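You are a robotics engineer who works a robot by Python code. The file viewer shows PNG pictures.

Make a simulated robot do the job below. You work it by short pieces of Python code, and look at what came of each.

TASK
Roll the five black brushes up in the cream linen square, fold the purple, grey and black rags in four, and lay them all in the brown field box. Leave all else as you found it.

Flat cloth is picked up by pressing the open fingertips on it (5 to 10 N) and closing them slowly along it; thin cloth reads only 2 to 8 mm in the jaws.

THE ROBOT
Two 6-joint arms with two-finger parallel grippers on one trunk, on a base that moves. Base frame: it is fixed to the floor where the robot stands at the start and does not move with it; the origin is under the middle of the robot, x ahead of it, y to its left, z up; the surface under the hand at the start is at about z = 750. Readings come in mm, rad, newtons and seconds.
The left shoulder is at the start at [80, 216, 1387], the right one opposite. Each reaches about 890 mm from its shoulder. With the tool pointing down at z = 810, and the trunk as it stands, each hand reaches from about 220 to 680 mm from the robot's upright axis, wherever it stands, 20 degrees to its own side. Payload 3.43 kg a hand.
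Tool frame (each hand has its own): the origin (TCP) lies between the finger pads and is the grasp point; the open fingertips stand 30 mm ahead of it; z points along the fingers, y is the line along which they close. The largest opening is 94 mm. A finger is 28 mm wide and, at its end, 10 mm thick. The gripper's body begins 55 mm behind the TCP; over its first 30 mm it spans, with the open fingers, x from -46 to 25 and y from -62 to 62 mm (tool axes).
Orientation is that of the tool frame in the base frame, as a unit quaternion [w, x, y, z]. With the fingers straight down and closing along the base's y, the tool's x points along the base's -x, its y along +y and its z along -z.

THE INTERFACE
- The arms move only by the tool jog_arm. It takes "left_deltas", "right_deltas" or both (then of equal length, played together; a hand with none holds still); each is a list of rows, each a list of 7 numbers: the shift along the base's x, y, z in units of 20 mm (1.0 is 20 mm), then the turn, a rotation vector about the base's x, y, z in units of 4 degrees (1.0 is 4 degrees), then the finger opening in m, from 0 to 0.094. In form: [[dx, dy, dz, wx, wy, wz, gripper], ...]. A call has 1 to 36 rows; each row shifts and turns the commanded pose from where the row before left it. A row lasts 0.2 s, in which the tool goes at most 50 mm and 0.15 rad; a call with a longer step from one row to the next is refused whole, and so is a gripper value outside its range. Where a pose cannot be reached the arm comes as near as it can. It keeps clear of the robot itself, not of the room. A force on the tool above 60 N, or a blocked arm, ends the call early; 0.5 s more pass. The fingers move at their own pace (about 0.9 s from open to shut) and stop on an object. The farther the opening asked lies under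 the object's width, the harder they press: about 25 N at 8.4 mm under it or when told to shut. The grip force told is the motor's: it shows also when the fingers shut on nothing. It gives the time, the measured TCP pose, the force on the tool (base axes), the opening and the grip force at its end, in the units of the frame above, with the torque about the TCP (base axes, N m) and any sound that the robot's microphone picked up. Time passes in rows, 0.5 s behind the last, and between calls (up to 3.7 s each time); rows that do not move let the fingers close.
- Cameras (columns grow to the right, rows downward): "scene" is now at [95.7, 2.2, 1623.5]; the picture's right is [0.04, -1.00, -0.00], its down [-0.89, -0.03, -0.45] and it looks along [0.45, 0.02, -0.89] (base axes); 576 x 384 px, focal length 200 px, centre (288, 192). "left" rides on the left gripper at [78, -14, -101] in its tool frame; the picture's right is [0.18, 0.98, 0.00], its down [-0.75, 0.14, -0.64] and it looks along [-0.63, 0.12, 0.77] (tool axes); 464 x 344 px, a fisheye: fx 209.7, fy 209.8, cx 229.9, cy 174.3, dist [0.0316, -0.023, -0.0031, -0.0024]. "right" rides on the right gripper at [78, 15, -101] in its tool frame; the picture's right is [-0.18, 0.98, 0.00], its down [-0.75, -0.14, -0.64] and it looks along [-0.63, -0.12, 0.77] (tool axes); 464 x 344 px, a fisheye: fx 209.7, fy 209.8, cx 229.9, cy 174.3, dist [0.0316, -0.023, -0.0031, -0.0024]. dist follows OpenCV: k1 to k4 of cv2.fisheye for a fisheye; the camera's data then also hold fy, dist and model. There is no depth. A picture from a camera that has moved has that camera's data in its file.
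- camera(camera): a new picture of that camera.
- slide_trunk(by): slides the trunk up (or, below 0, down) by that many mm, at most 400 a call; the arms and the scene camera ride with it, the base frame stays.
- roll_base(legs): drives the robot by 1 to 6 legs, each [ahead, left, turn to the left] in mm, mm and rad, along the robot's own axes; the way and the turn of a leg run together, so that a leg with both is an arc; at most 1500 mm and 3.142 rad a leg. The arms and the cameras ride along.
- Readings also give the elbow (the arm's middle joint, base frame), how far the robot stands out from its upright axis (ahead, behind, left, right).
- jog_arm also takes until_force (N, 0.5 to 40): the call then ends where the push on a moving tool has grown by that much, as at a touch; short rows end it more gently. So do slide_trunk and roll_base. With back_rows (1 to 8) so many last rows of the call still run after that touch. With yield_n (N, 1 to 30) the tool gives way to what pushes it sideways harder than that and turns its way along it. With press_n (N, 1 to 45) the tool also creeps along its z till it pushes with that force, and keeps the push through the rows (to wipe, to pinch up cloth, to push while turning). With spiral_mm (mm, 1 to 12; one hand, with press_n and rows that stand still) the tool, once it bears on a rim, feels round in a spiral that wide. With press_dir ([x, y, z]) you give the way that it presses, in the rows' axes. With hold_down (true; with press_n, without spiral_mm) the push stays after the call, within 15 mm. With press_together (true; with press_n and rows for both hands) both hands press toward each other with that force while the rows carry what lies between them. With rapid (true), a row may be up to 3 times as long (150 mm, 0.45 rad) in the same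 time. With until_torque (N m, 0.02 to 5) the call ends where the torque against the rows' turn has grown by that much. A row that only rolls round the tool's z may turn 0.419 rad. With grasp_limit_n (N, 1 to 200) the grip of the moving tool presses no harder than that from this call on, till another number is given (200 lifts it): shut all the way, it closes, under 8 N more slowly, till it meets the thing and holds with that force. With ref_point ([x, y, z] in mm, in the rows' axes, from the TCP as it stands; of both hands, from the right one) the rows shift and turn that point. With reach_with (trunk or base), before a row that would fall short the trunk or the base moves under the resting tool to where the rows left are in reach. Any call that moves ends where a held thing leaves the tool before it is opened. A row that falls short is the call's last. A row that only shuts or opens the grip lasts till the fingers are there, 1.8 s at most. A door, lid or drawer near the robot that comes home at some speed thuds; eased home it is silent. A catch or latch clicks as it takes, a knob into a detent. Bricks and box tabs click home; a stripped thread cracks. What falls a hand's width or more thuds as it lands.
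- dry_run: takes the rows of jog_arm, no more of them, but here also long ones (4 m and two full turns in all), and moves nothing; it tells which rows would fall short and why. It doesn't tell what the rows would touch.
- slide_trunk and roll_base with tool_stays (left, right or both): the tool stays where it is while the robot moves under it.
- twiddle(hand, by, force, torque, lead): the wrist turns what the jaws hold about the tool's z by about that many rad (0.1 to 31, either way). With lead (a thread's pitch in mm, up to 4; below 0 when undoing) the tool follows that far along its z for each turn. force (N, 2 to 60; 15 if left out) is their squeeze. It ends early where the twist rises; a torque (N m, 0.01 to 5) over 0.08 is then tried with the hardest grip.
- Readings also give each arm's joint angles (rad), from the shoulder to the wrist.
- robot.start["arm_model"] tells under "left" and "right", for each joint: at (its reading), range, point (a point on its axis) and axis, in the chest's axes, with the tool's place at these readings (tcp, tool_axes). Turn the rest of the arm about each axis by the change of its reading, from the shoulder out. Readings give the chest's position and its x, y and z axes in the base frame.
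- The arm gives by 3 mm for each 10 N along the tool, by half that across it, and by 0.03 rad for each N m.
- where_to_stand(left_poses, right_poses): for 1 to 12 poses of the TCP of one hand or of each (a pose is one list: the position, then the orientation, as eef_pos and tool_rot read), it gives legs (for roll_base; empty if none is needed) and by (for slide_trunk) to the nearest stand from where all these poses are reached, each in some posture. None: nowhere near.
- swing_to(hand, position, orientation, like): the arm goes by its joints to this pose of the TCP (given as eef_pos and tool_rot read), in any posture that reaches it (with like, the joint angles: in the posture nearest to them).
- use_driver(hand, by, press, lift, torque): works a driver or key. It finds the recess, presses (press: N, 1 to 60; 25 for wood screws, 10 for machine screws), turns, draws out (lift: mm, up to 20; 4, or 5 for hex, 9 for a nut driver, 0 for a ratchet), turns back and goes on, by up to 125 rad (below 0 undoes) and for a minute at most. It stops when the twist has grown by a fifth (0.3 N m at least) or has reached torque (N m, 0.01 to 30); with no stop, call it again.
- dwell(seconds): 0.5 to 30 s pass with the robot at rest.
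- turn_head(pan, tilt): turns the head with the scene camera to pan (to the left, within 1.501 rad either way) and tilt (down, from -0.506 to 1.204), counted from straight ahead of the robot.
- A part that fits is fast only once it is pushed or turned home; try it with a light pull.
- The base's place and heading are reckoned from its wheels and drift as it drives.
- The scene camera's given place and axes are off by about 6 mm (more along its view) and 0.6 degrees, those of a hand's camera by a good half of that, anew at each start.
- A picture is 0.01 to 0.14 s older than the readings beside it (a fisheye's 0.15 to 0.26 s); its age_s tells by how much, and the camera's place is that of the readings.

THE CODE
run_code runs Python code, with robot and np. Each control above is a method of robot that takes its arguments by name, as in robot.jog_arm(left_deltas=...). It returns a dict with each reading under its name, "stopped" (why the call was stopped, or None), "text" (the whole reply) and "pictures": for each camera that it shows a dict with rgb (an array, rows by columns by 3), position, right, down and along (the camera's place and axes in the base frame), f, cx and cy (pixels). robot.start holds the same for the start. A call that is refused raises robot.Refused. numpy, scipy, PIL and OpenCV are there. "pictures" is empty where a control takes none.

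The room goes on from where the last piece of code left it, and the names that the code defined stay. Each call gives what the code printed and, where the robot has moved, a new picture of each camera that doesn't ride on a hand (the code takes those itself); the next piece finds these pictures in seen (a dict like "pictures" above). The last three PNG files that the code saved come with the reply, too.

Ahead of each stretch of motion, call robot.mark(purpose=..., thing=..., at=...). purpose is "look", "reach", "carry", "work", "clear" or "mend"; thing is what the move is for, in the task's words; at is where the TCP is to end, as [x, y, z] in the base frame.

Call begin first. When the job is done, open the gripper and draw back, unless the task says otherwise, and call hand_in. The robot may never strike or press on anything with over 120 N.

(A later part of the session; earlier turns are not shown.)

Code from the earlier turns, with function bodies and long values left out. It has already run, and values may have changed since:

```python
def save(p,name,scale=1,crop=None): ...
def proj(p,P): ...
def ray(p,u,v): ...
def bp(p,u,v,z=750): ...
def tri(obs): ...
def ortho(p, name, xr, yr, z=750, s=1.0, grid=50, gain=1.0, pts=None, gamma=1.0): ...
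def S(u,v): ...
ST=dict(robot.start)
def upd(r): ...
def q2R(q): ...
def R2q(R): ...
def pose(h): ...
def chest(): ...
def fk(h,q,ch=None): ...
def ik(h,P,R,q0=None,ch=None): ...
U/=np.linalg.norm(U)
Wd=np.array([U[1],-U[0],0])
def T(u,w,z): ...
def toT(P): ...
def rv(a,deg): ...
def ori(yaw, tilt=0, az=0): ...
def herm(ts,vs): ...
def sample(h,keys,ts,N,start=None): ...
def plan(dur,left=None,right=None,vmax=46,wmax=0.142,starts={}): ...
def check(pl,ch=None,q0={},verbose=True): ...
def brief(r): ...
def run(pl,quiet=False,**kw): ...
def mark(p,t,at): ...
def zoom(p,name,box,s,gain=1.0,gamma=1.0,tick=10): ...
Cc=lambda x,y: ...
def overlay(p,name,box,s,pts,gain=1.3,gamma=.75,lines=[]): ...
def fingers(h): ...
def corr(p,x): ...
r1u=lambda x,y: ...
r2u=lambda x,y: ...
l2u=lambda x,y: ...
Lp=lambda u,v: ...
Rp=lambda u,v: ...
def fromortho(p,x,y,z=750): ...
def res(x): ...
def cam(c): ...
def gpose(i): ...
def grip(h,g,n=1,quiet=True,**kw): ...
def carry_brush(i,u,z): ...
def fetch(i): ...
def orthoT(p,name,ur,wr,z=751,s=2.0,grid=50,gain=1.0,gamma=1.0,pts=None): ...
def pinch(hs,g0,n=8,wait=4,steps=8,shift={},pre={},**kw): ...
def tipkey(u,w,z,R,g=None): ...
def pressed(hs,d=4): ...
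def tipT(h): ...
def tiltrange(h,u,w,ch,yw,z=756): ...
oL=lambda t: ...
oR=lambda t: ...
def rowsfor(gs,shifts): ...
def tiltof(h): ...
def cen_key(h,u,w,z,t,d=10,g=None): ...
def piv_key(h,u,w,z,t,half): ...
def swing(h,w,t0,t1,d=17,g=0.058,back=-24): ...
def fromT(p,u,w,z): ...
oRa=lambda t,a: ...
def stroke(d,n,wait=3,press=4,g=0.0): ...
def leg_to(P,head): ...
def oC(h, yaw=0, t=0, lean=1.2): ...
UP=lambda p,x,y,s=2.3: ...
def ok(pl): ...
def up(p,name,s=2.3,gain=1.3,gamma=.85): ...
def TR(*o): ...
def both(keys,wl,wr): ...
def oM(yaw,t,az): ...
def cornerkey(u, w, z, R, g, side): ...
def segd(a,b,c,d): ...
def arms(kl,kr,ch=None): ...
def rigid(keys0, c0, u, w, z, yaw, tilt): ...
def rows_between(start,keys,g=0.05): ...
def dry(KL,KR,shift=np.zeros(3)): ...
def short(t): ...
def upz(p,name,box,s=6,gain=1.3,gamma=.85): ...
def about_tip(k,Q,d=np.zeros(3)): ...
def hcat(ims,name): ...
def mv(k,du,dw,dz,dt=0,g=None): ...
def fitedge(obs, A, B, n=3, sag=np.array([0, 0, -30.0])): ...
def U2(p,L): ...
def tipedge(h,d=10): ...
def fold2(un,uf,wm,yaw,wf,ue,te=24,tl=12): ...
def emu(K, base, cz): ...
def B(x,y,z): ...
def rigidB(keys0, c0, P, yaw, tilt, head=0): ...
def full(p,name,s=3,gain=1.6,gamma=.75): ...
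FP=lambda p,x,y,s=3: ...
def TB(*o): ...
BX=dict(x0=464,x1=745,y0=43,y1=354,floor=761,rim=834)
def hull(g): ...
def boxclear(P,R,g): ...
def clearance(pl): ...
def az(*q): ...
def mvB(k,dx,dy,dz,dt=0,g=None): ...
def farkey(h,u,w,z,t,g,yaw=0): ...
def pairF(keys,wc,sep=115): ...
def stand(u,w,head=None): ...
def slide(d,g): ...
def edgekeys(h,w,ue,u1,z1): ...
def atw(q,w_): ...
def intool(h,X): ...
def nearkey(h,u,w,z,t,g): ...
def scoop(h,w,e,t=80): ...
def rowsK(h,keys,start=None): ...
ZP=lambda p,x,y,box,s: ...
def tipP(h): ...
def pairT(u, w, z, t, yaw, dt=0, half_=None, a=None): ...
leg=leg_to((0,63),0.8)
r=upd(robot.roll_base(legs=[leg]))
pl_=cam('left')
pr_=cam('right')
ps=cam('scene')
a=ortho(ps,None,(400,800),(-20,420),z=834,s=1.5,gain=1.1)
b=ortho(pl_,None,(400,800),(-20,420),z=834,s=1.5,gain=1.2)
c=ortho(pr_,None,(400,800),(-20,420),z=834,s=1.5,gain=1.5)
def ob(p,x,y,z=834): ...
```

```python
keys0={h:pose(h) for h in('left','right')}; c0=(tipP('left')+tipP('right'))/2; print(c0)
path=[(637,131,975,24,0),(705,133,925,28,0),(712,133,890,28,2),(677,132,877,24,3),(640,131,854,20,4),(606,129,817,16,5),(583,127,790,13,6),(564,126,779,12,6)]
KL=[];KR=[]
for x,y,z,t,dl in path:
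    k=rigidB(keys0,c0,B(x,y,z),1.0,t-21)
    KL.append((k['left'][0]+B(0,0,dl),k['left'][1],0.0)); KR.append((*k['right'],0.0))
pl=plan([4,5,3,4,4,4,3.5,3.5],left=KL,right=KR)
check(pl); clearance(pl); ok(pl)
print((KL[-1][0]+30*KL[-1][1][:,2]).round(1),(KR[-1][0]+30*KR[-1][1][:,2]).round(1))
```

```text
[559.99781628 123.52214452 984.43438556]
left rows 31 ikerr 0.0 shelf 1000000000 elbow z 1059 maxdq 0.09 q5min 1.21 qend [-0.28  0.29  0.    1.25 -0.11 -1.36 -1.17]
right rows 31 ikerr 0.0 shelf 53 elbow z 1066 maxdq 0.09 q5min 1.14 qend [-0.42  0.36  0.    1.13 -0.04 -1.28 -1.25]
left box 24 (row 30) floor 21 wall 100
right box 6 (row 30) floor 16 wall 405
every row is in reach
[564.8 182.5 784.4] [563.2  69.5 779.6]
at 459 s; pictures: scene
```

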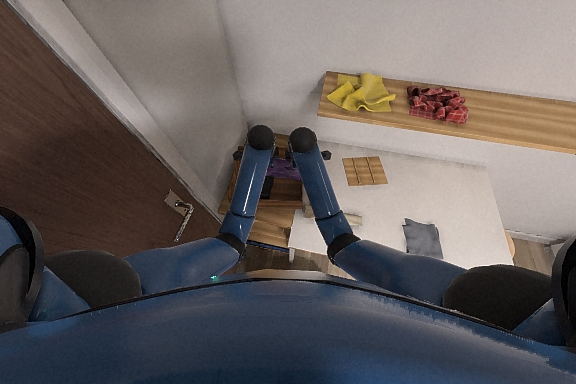

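```python
path=[(637,131,975,24,0),(705,134,925,28,0),(712,134,890,28,2),(677,133,877,24,3),(640,132,854,20,4),(606,131,817,16,5),(583,130,790,13,6),(564,130,779,12,6)]
KL=[];KR=[]
for x,y,z,t,dl in path:
    k=rigidB(keys0,c0,B(x,y,z),1.0,t-21)
    KL.append((k['left'][0]+B(0,0,dl),k['left'][1],0.0)); KR.append((*k['right'],0.0))
pl=plan([4,5,3,4,4,4,3.5,3.5],left=KL,right=KR)
check(pl); clearance(pl); ok(pl)
mark('carry','purple rag',KR[-1][0])
r=run(pl)
print(tipP('left').round(1),tipP('right').round(1))
pl_=cam('left');pr_=cam('right');ps=cam('scene')
up(pl_,'l.png',gain=1.6);up(pr_,'r.png',gain=2.0)
a=ortho(ps,None,(450,780),(20,380),z=768,s=1.7,gain=1.6); b=ortho(pl_,None,(450,780),(20,380),z=768,s=1.7,gain=1.6); c=ortho(pr_,None,(450,780),(20,380),z=768,s=1.7,gain=2)
hcat([a,b,c],'o.png')
```

```text
left rows 31 ikerr 0.0 shelf 1000000000 elbow z 1059 maxdq 0.09 q5min 1.21 qend [-0.27  0.29  0.    1.25 -0.1  -1.36 -1.18]
right rows 31 ikerr 0.0 shelf 53 elbow z 1066 maxdq 0.09 q5min 1.14 qend [-0.43  0.37  0.    1.12 -0.04 -1.28 -1.25]
left box 24 (row 30) floor 21 wall 99
right box 10 (row 28) floor 16 wall 404
every row is in reach
stopped=None t=465.7
 left T[ 266.6 -143.2  814.1] F[1.2, 2.3, -1.1] open 6.7 gf 14.5
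 right T[281.1 -31.  809. ] F[1.4, -0.7, -0.4] open 3.9 gf 25.3
[564.3 185.8 784.8] [562.8  72.4 779.7]
at 466 s; pictures: scene, l.png, r.png, o.png
```

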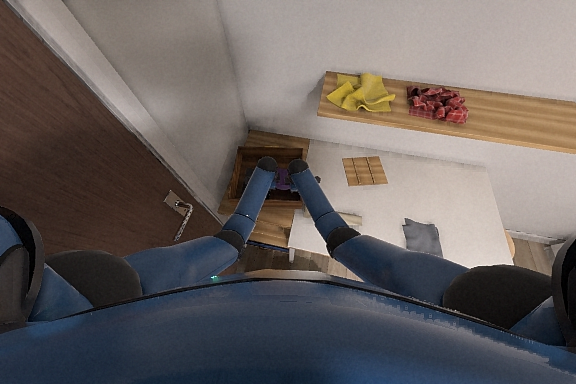

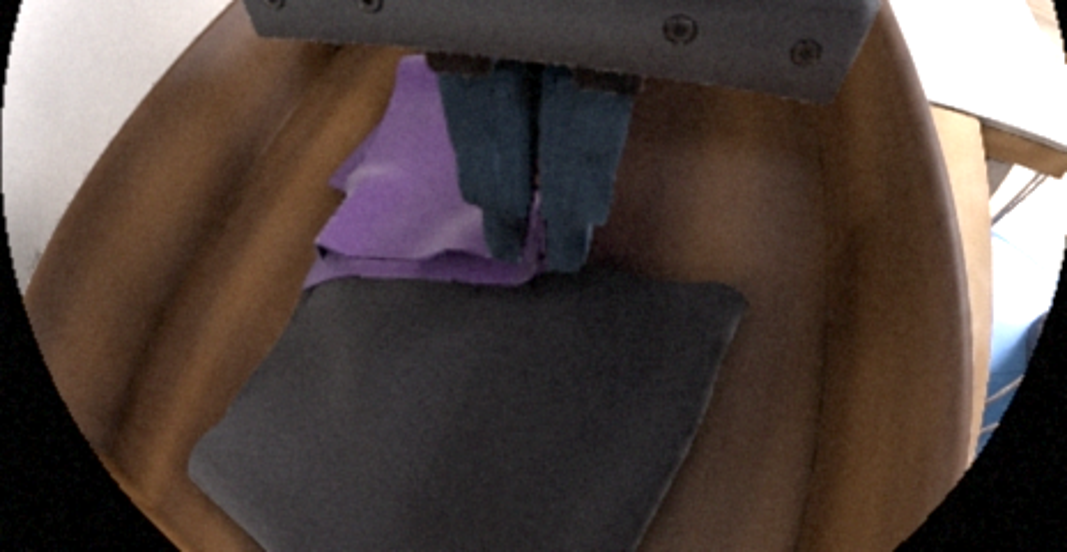

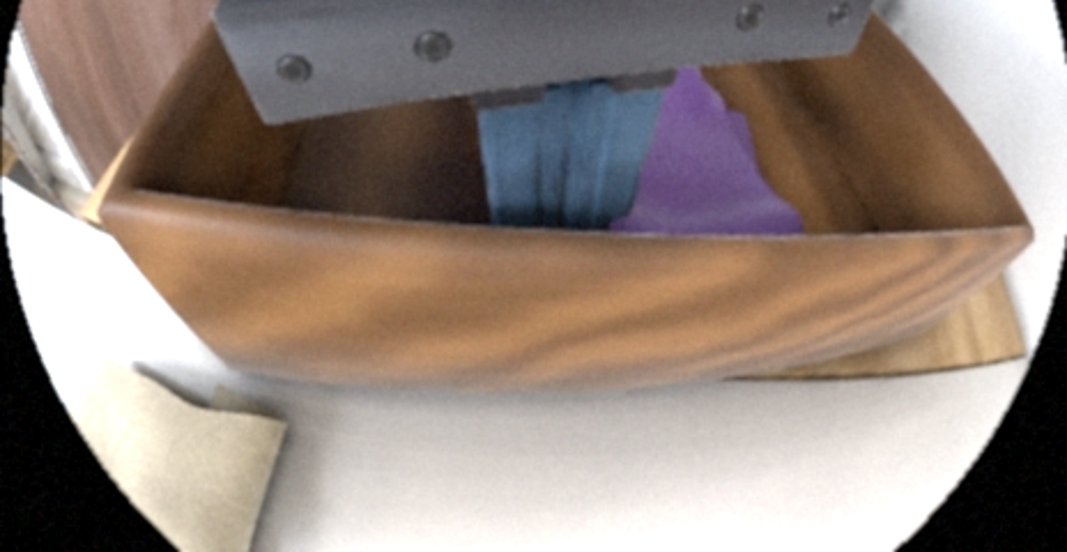

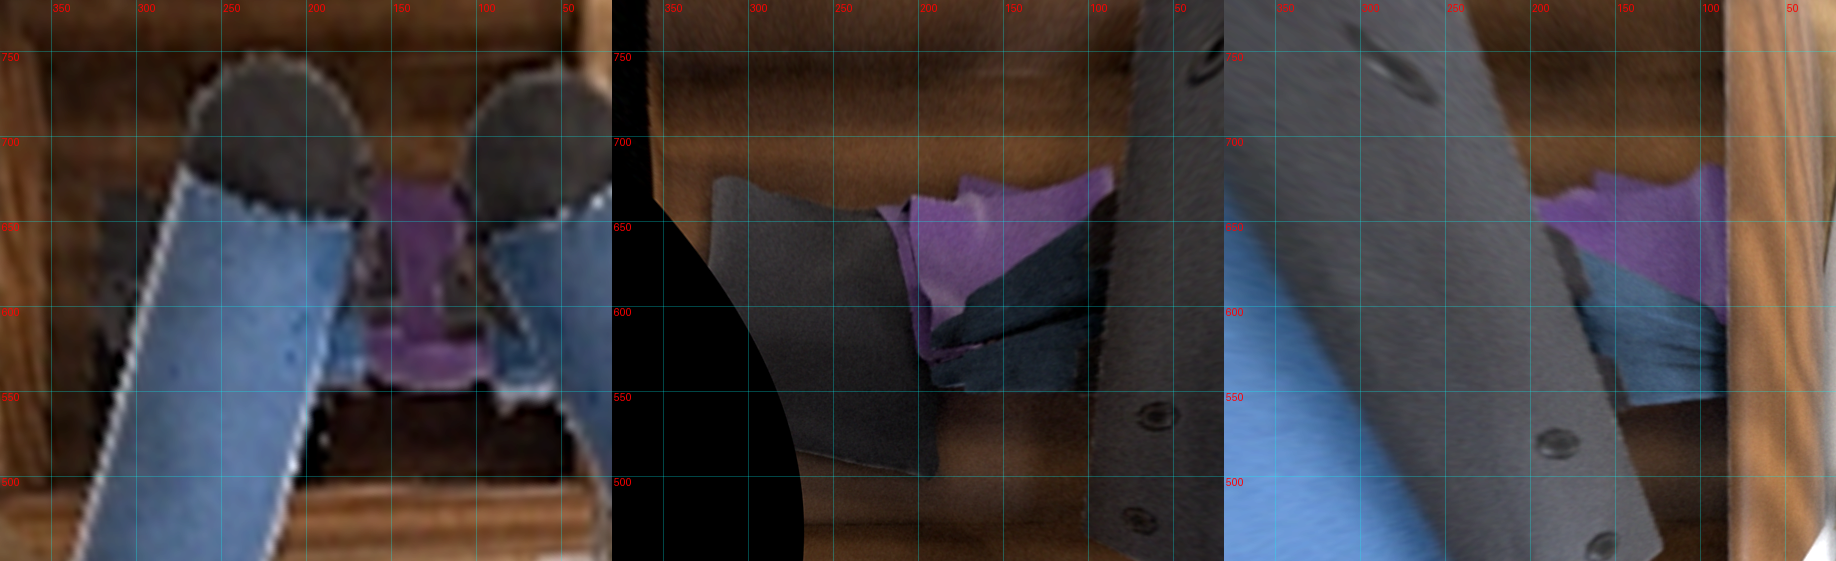

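```python
seq=[(-11,1,1,-4,0),(-13,2,5,-4,.018),(-17,2.5,14,-3,.03),(-36,3,28,-2,.03),(-48,3,70,0,.04),(-60,3,115,0,.05)]
kl,kr=pose('left'),pose('right')
KL=[mvB(kl,*s) for s in seq]; KR=[mvB(kr,*s) for s in seq]
print([np.degrees(np.arccos(-k[1][2,2])).round(1) for k in KL])
pl=plan([3,3,3,3,3,4],left=KL,right=KR)
check(pl); clearance(pl); ok(pl)
```

```text
[np.float64(8.5), np.float64(8.5), np.float64(9.4), np.float64(10.4), np.float64(12.3), np.float64(12.3)]
left rows 19 ikerr 0.0 shelf 1000000000 elbow z 1044 maxdq 0.07 q5min 1.36 qend [-0.3   0.14  0.    1.82 -0.11 -1.77 -1.19]
right rows 19 ikerr 0.0 shelf 117 elbow z 1052 maxdq 0.07 q5min 1.28 qend [-0.49  0.22  0.    1.7  -0.06 -1.71 -1.2 ]
left box 12 (row 12) floor 21 wall 118
right box 8 (row 12) floor 16 wall 423
every row is in reach
at 466 s; pictures: scene
```

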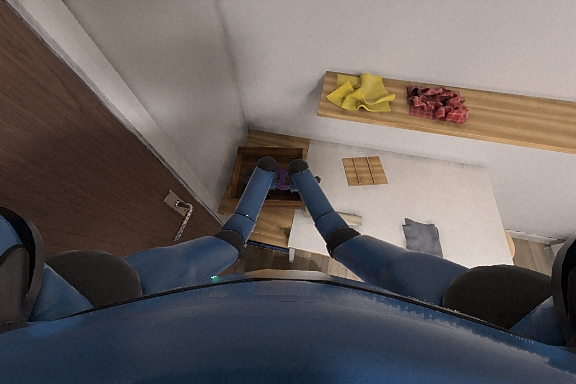

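```python
mark('clear','purple rag',KR[-1][0])
r=run(pl)
print(tipP('left').round(1),tipP('right').round(1))
pl_=cam('left');pr_=cam('right');ps=cam('scene')
up(pl_,'l.png',gain=1.6);up(pr_,'r.png',gain=2.0)
a=ortho(ps,None,(450,780),(20,380),z=768,s=1.7,gain=1.6); b=ortho(pl_,None,(450,780),(20,380),z=768,s=1.7,gain=1.6); c=ortho(pr_,None,(450,780),(20,380),z=768,s=1.7,gain=2)
hcat([a,b,c],'o.png')
```

```text
stopped=None t=469.9
 left T[ 206.6 -138.   929.1] F[1.7, 0.7, -4.5] open 49.7 gf 0.0
 right T[221.3 -26.4 924.5] F[1.0, -0.7, -0.7] open 49.9 gf 0.0
[504.1 189.1 899.8] [503.   76.5 895.2]
at 470 s; pictures: scene, l.png, r.png, o.png
```

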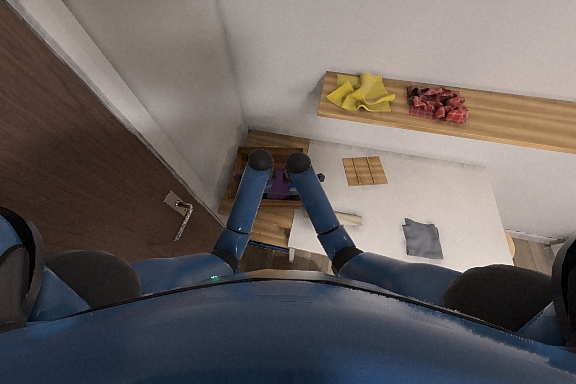

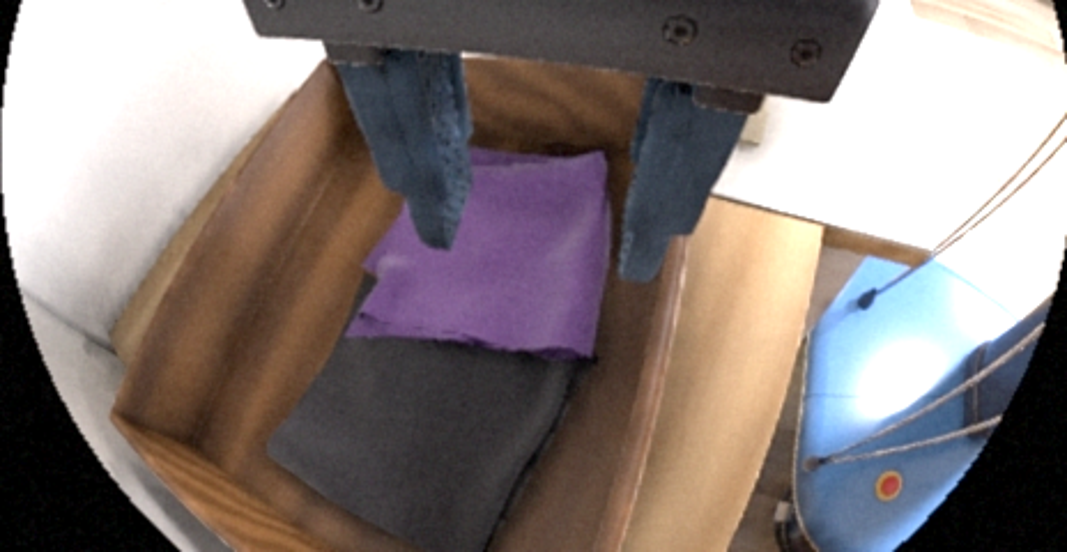

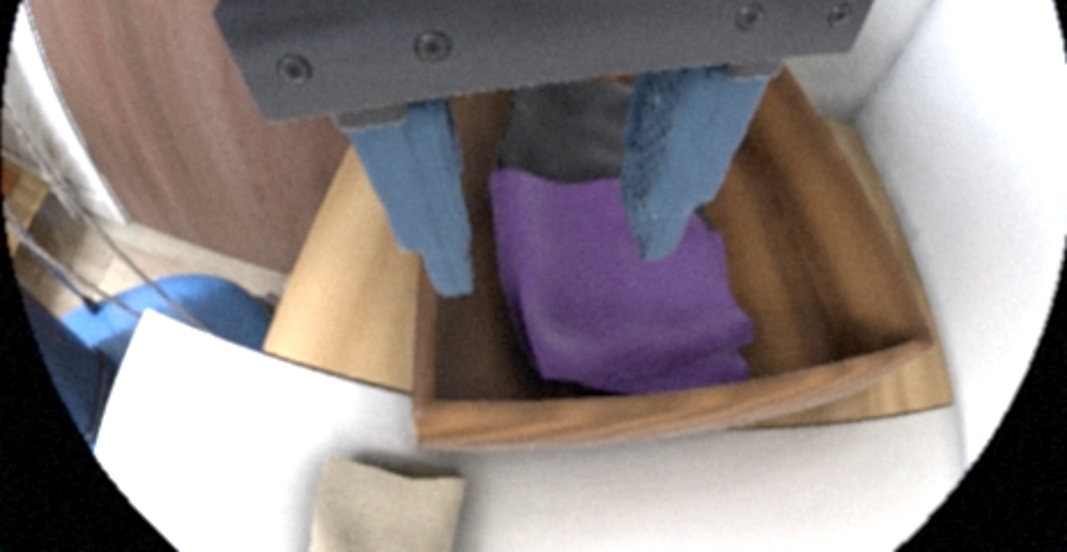

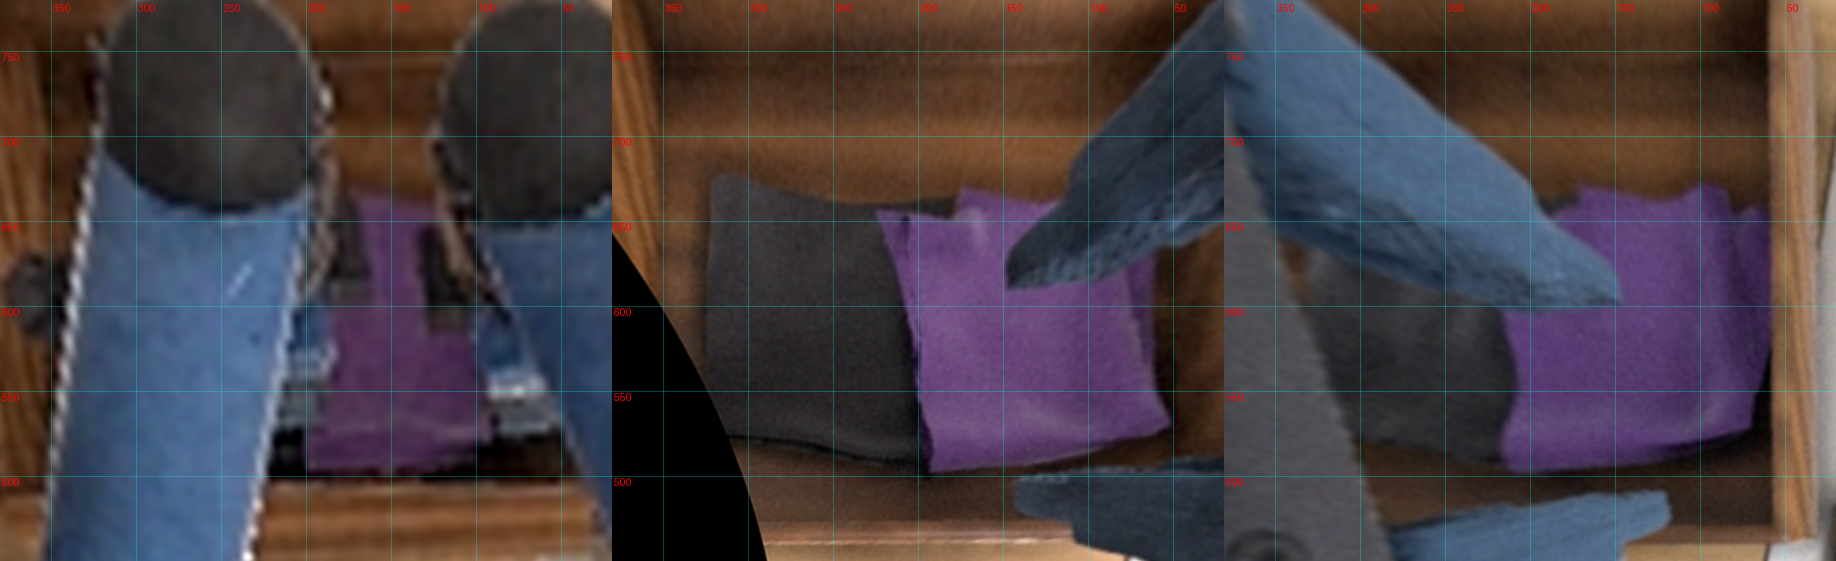

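```python
S=stand(-478,560); leg=leg_to(S[:2],S[2]); print(S,leg)
mark('reach','grey rag',T(110,560,790))
r=upd(robot.roll_base(legs=[leg])); brief(r)
print(ST['robot x, y, heading'],toT(B(*ST['robot x, y, heading'][:2],0)),chest()[0],tipT('left'),tipT('right'))
pl_=cam('left');pr_=cam('right');ps=cam('scene')
up(pl_,'l.png',gain=1.2);up(pr_,'r.png',gain=1.6)
a=orthoT(ps,None,(-40,280),(420,700),z=755,s=2,gain=1.2); b=orthoT(pl_,None,(-40,280),(420,700),z=755,s=2,gain=1.1); c=orthoT(pr_,None,(-40,280),(420,700),z=755,s=2,gain=1.5)
hcat([a,b,c],'o.png')
```

```text
(np.float64(-278.1852457847525), np.float64(-407.0066265849289), np.float64(-8.105793581956034)) [-243.65442059989056, -497.04996203401043, -0.15447278649215762]
stopped=None t=473.6
 left T[ 23.3 455.4 929.5] F[1.3, 1.2, -1.1] open 49.7 gf 0.1
 right T[ 20.5 567.9 924.7] F[2.9, 0.3, 0.0] open 49.9 gf 0.0
[-278.7, -410.2, -0.141] [-478.05934159  563.23405075    0.        ] [-277.4 -411.5 1397.7] [ 29.35021573 453.81950478 900.14866485] [ 26.7109704  566.37909931 895.39351696]
at 474 s; pictures: scene, l.png, r.png, o.png
```

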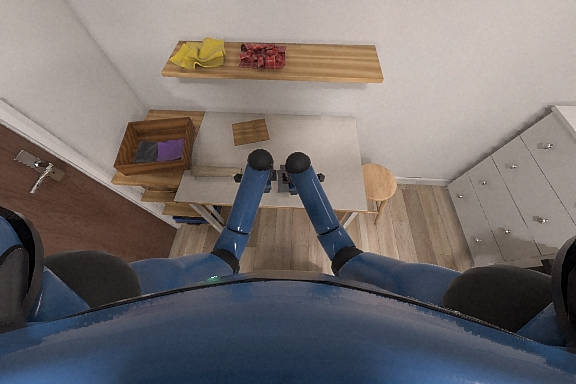

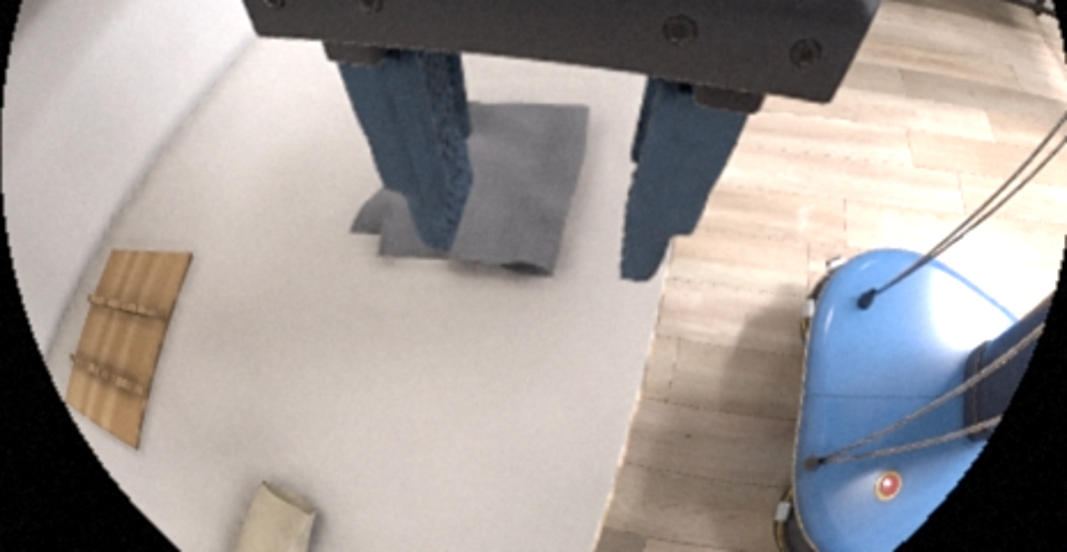

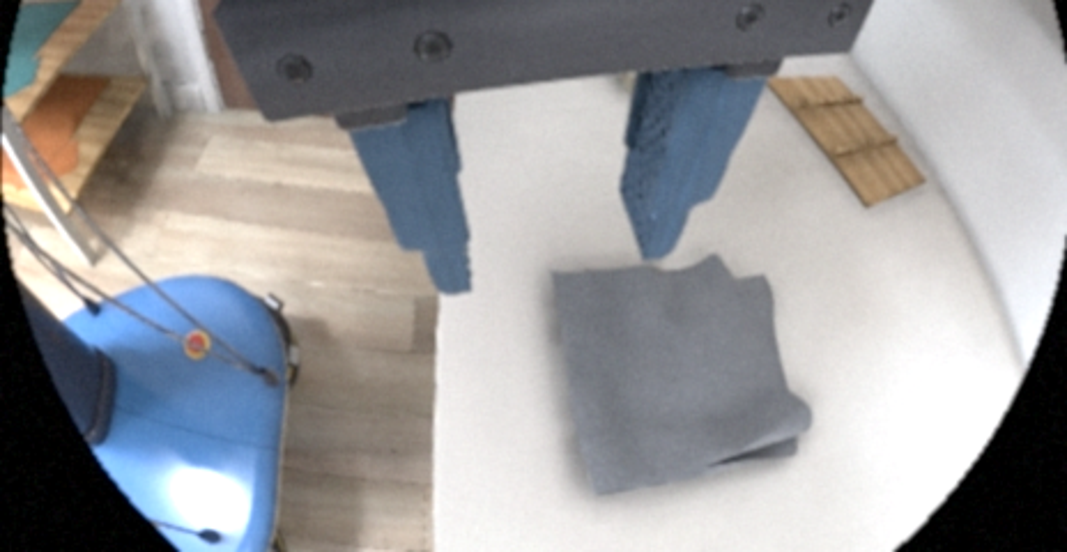

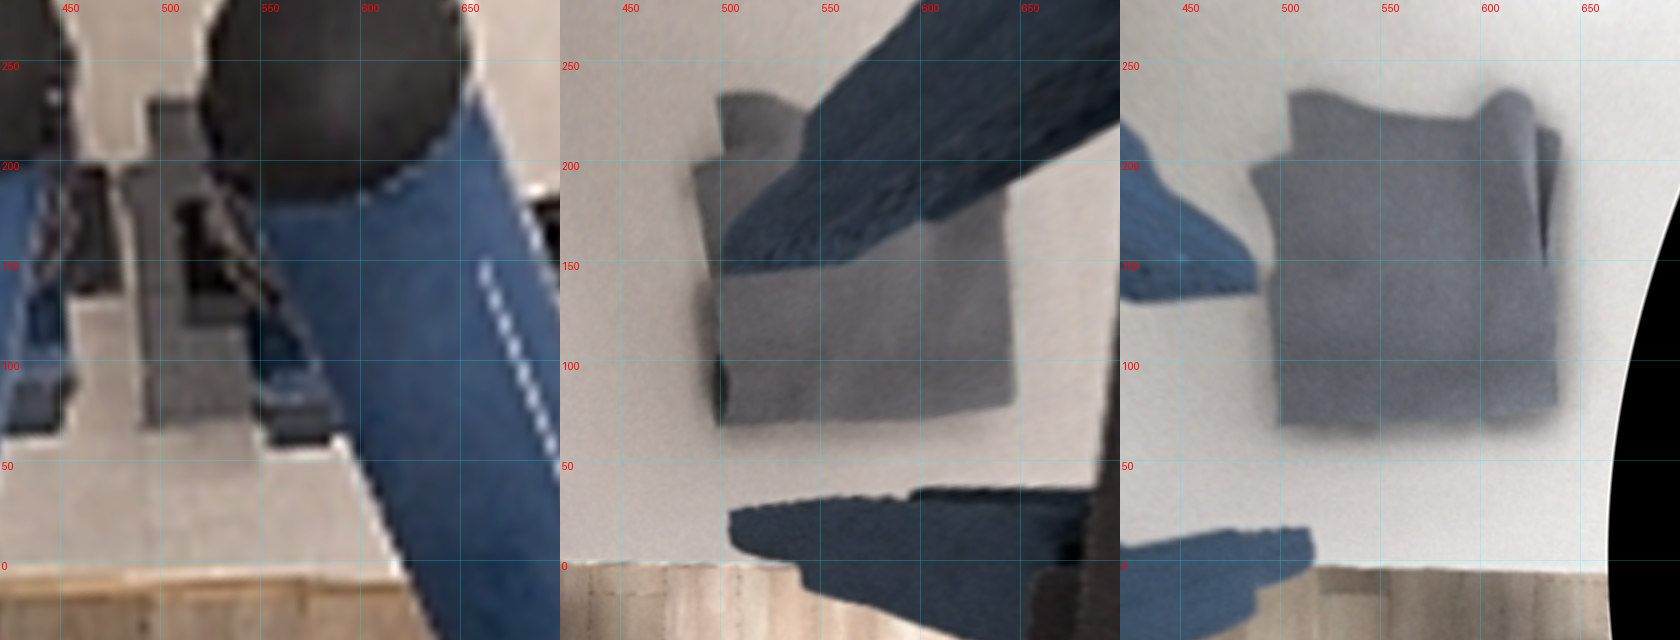

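```python
def ot(p,u,w,z=755):
    uv=proj(p,T(u,w,z)); return (p,float(uv[0]),float(uv[1]))
print('A left',TR(ot(pl_,67,499),ot(pr_,67,499)))
print('A right',TR(ot(pl_,78,647),ot(pr_,78,638)))
print('far left',TR(ot(pl_,233,499),ot(pr_,233,504)))
print('far left2',TR(ot(pl_,196,486),ot(pr_,195,484)))
b=orthoT(pl_,None,(-30,130),(380,680),z=750.5,s=3,gain=1.1,grid=20); c=orthoT(pr_,None,(-30,130),(480,780),z=750.5,s=3,gain=1.5,grid=20)
hcat([b,c],'o.png')
upz(pl_,'l.png',(180,85,290,135),s=9,gain=1.3)
upz(pr_,'r.png',(220,100,370,230),s=7,gain=1.6)
```

```text
A left (array([ 67., 499., 755.]), [0.0, 0.0])
A right (array([ 74.9, 638.3, 764.1]), [0.1, 0.1])
far left (array([237.8, 501.2, 749.8]), [0.0, 0.0])
far left2 (array([193.9, 485.1, 757.1]), [0.4, 0.4])
at 474 s; pictures: o.png, l.png, r.png
```

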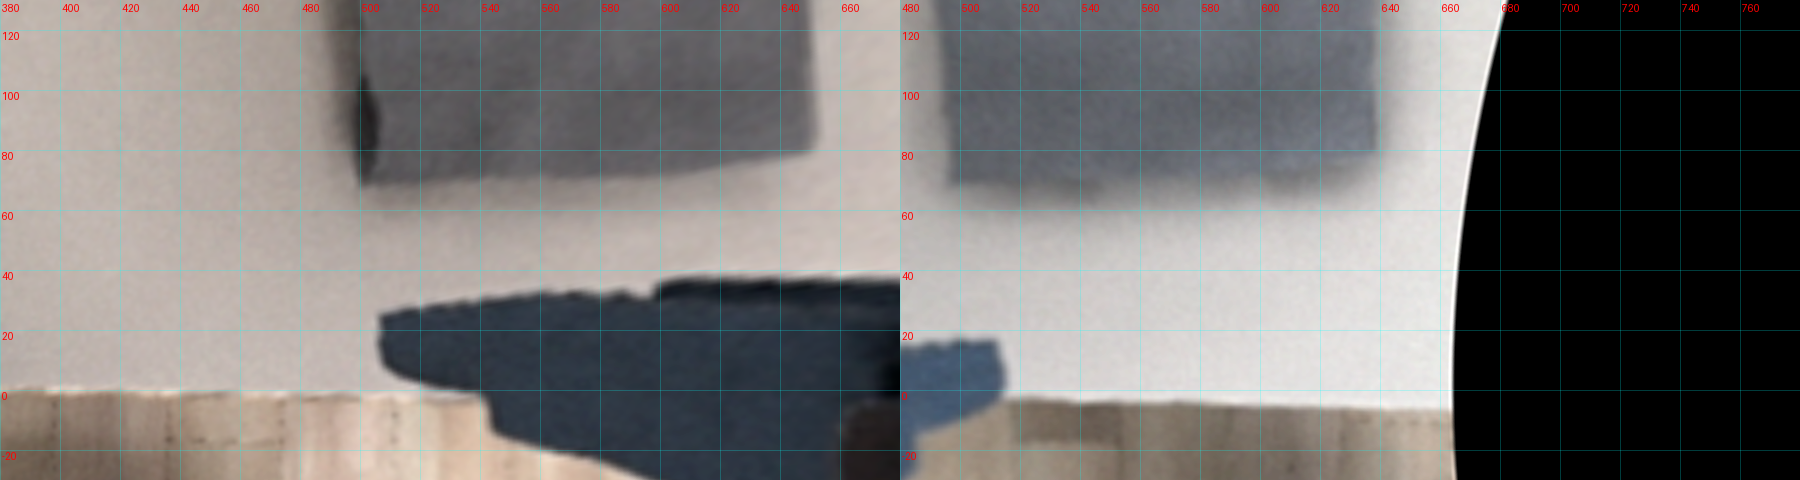

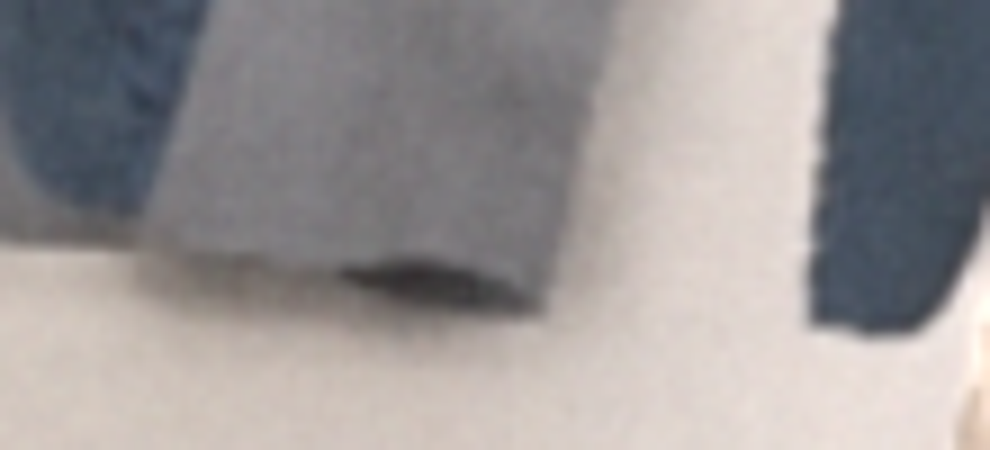

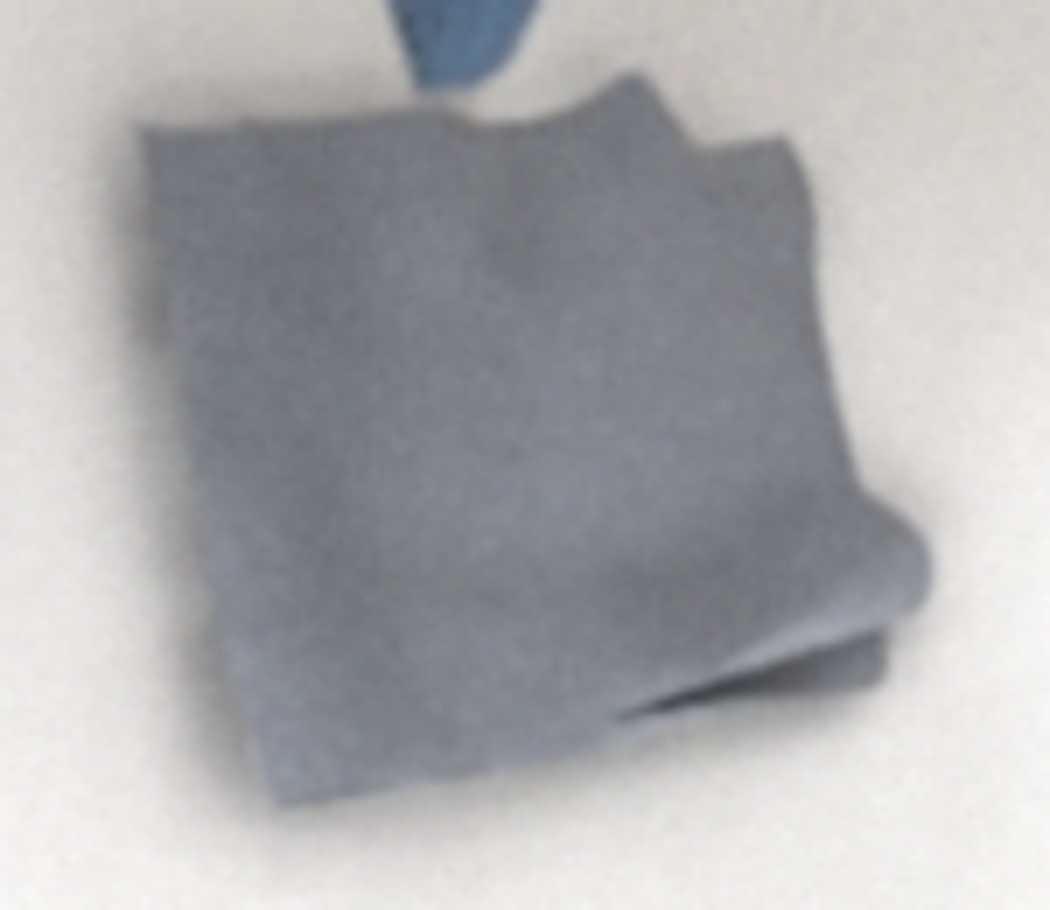

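```python
print(ST['clock'],tipT('left').round(1),tipT('right').round(1))
wl,wr=513,626.5
eL,eR=-2.5,-5.5
KL=[farkey('left',85,497,845,5,.062),farkey('left',103,wl,780,0,.07),farkey('left',103,wl,758,0,.07)]
KR=[farkey('right',86,610.5,842,5,.062),farkey('right',106,wr,780,0,.07),farkey('right',106,wr,758,0,.07)]
pl=plan([4,4,3],left=KL,right=KR); check(pl); ok(pl)
mark('reach','grey rag',KR[-1][0])
r=run(pl)
for h in('left','right'): print(tipT(h).round(1))
```

```text
473.6 [ 29.4 453.8 900.1] [ 26.7 566.4 895.4]
left rows 11 ikerr 0.0 shelf 272 elbow z 1045 maxdq 0.12 q5min 1.39 qend [-0.34  0.44  0.    0.96  0.   -1.39 -1.23]
right rows 11 ikerr 0.0 shelf 270 elbow z 1052 maxdq 0.1 q5min 1.4 qend [-0.32  0.43  0.    0.96 -0.   -1.4  -1.25]
every row is in reach
stopped=None t=476.8
 left T[ 68.  512.4 787.6] F[-0.1, 1.2, -2.4] open 69.7 gf 0.1
 right T[ 71.1 625.6 787.2] F[0.9, -1.3, -0.5] open 69.9 gf 0.0
[ 68.1 512.5 757.6]
[ 71.  625.7 757.2]
at 477 s; pictures: scene
```

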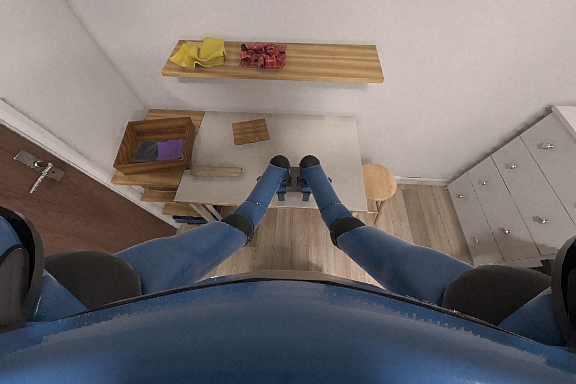

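```python
pl_=cam('left');pr_=cam('right')
up(pl_,'l.png',gain=1.3);up(pr_,'r.png',gain=1.7)
b=orthoT(pl_,None,(-30,160),(440,620),z=756,s=4,gain=1.3,grid=20); c=orthoT(pr_,None,(-30,160),(520,700),z=756,s=4,gain=1.7,grid=20)
hcat([b,c],'o.png')
```

```text
at 477 s; pictures: l.png, r.png, o.png
```

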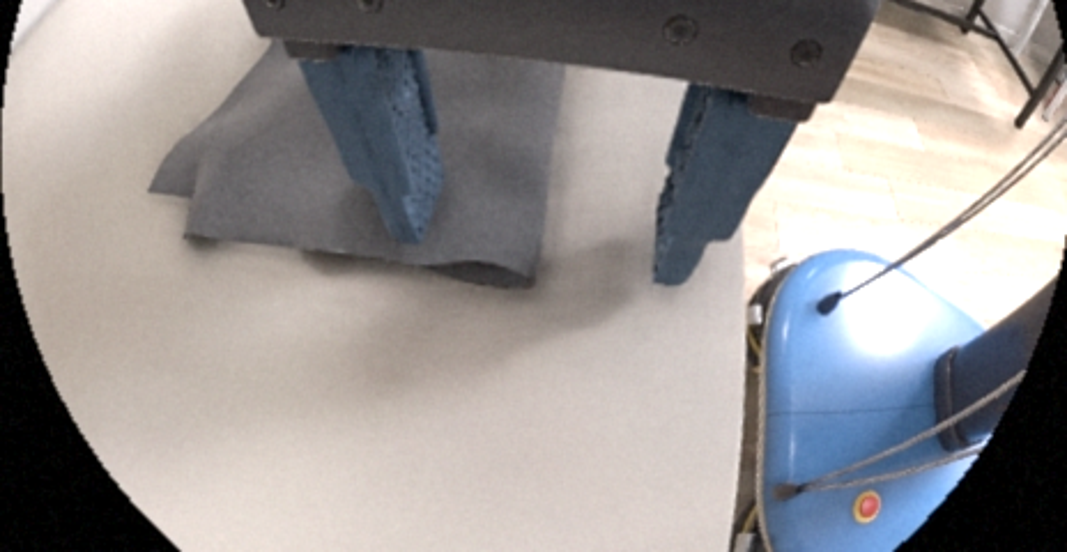

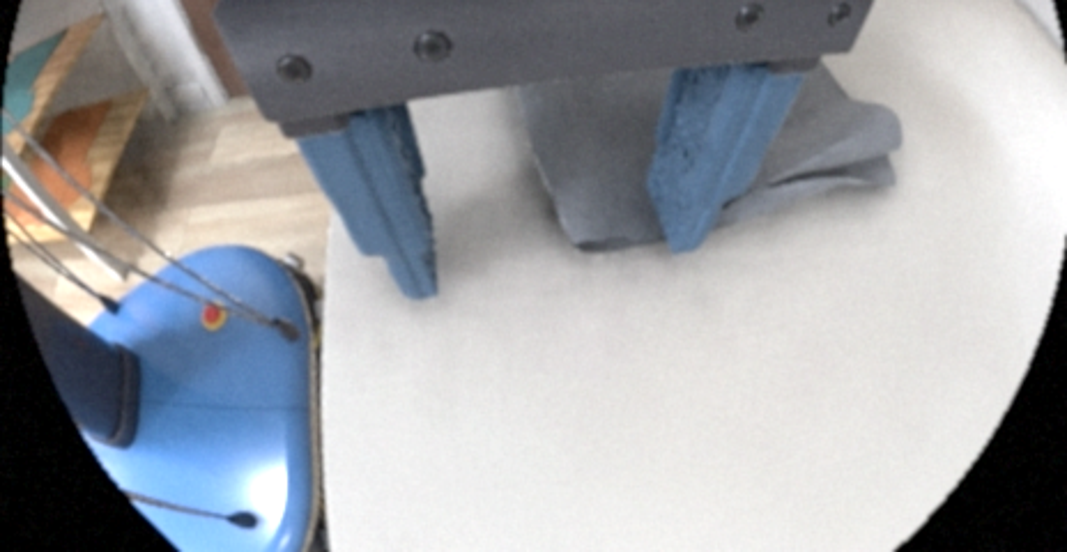

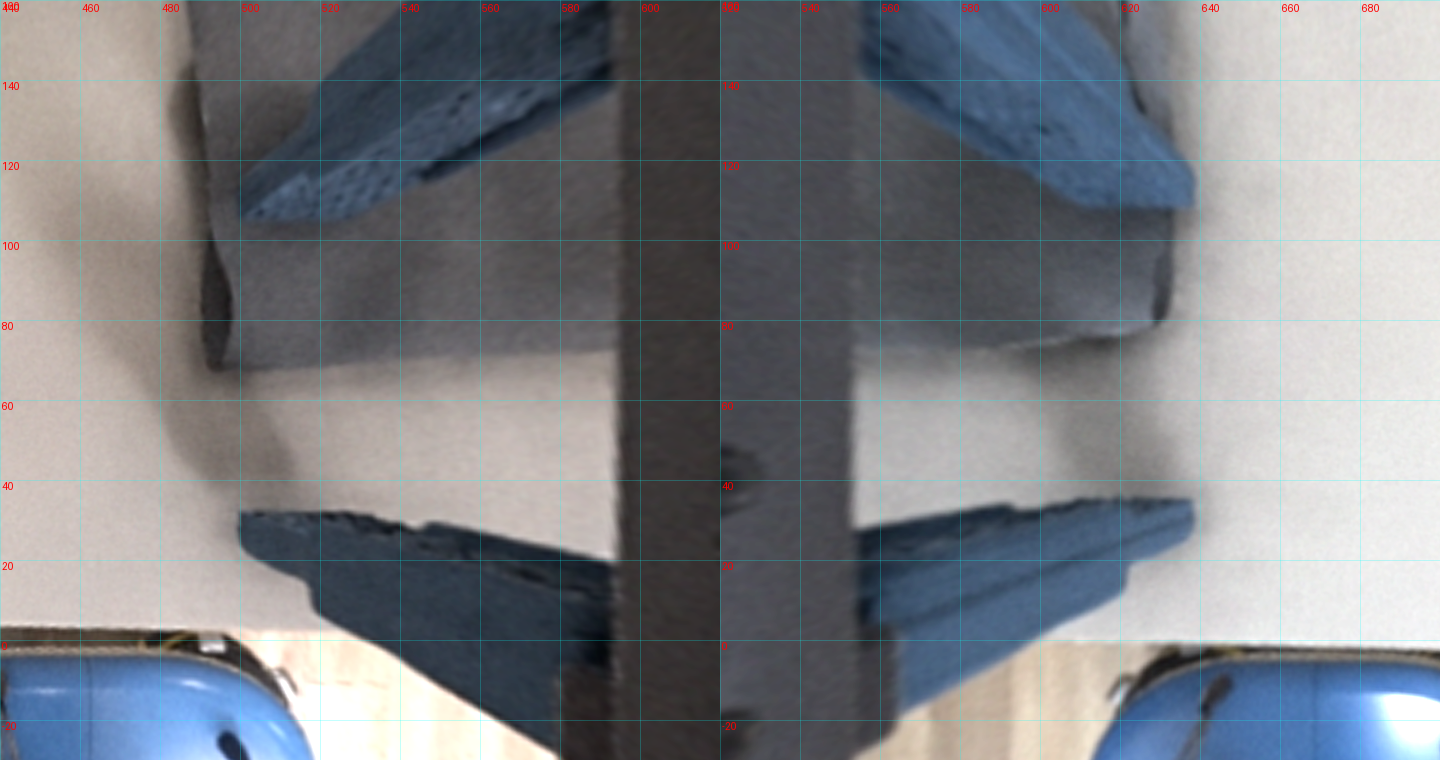

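```python
def slide_rows(du,dw,n=10,wait=3,g=.07):
    s=np.linspace(0,1,n+1); s=3*s**2-2*s**3; d=np.diff(s)
    rows=[[0,0,0,0,0,0,g]]*wait+[[*((U*du+Wd*dw)*x/20),0,0,0,g] for x in d]
    return [list(map(float,r_)) for r_ in rows]
mark('work','grey rag',pose('right')[0]-107*U)
r=upd(robot.jog_arm(left_deltas=slide_rows(-100,0),right_deltas=slide_rows(-107,0),press_n=4)); brief(r)
for h in('left','right'): print(tipT(h).round(1))
pl_=cam('left');pr_=cam('right')
up(pl_,'l.png',gain=1.3);up(pr_,'r.png',gain=1.7)
b=orthoT(pl_,None,(-90,100),(440,620),z=751,s=4,gain=1.3,grid=20); c=orthoT(pr_,None,(-90,100),(520,700),z=751,s=4,gain=1.7,grid=20)
hcat([b,c],'o.png')
```

```text
stopped=None t=479.8
 left T[-30.6 512.6 783.7] F[5.1, 1.1, 3.8] open 69.9 gf 0.4
 right T[-36.  625.4 783. ] F[2.2, -1.5, 2.1] open 70.2 gf 0.5
[-30.1 512.7 753.7]
[-35.8 625.4 753. ]
at 480 s; pictures: scene, l.png, r.png, o.png
```

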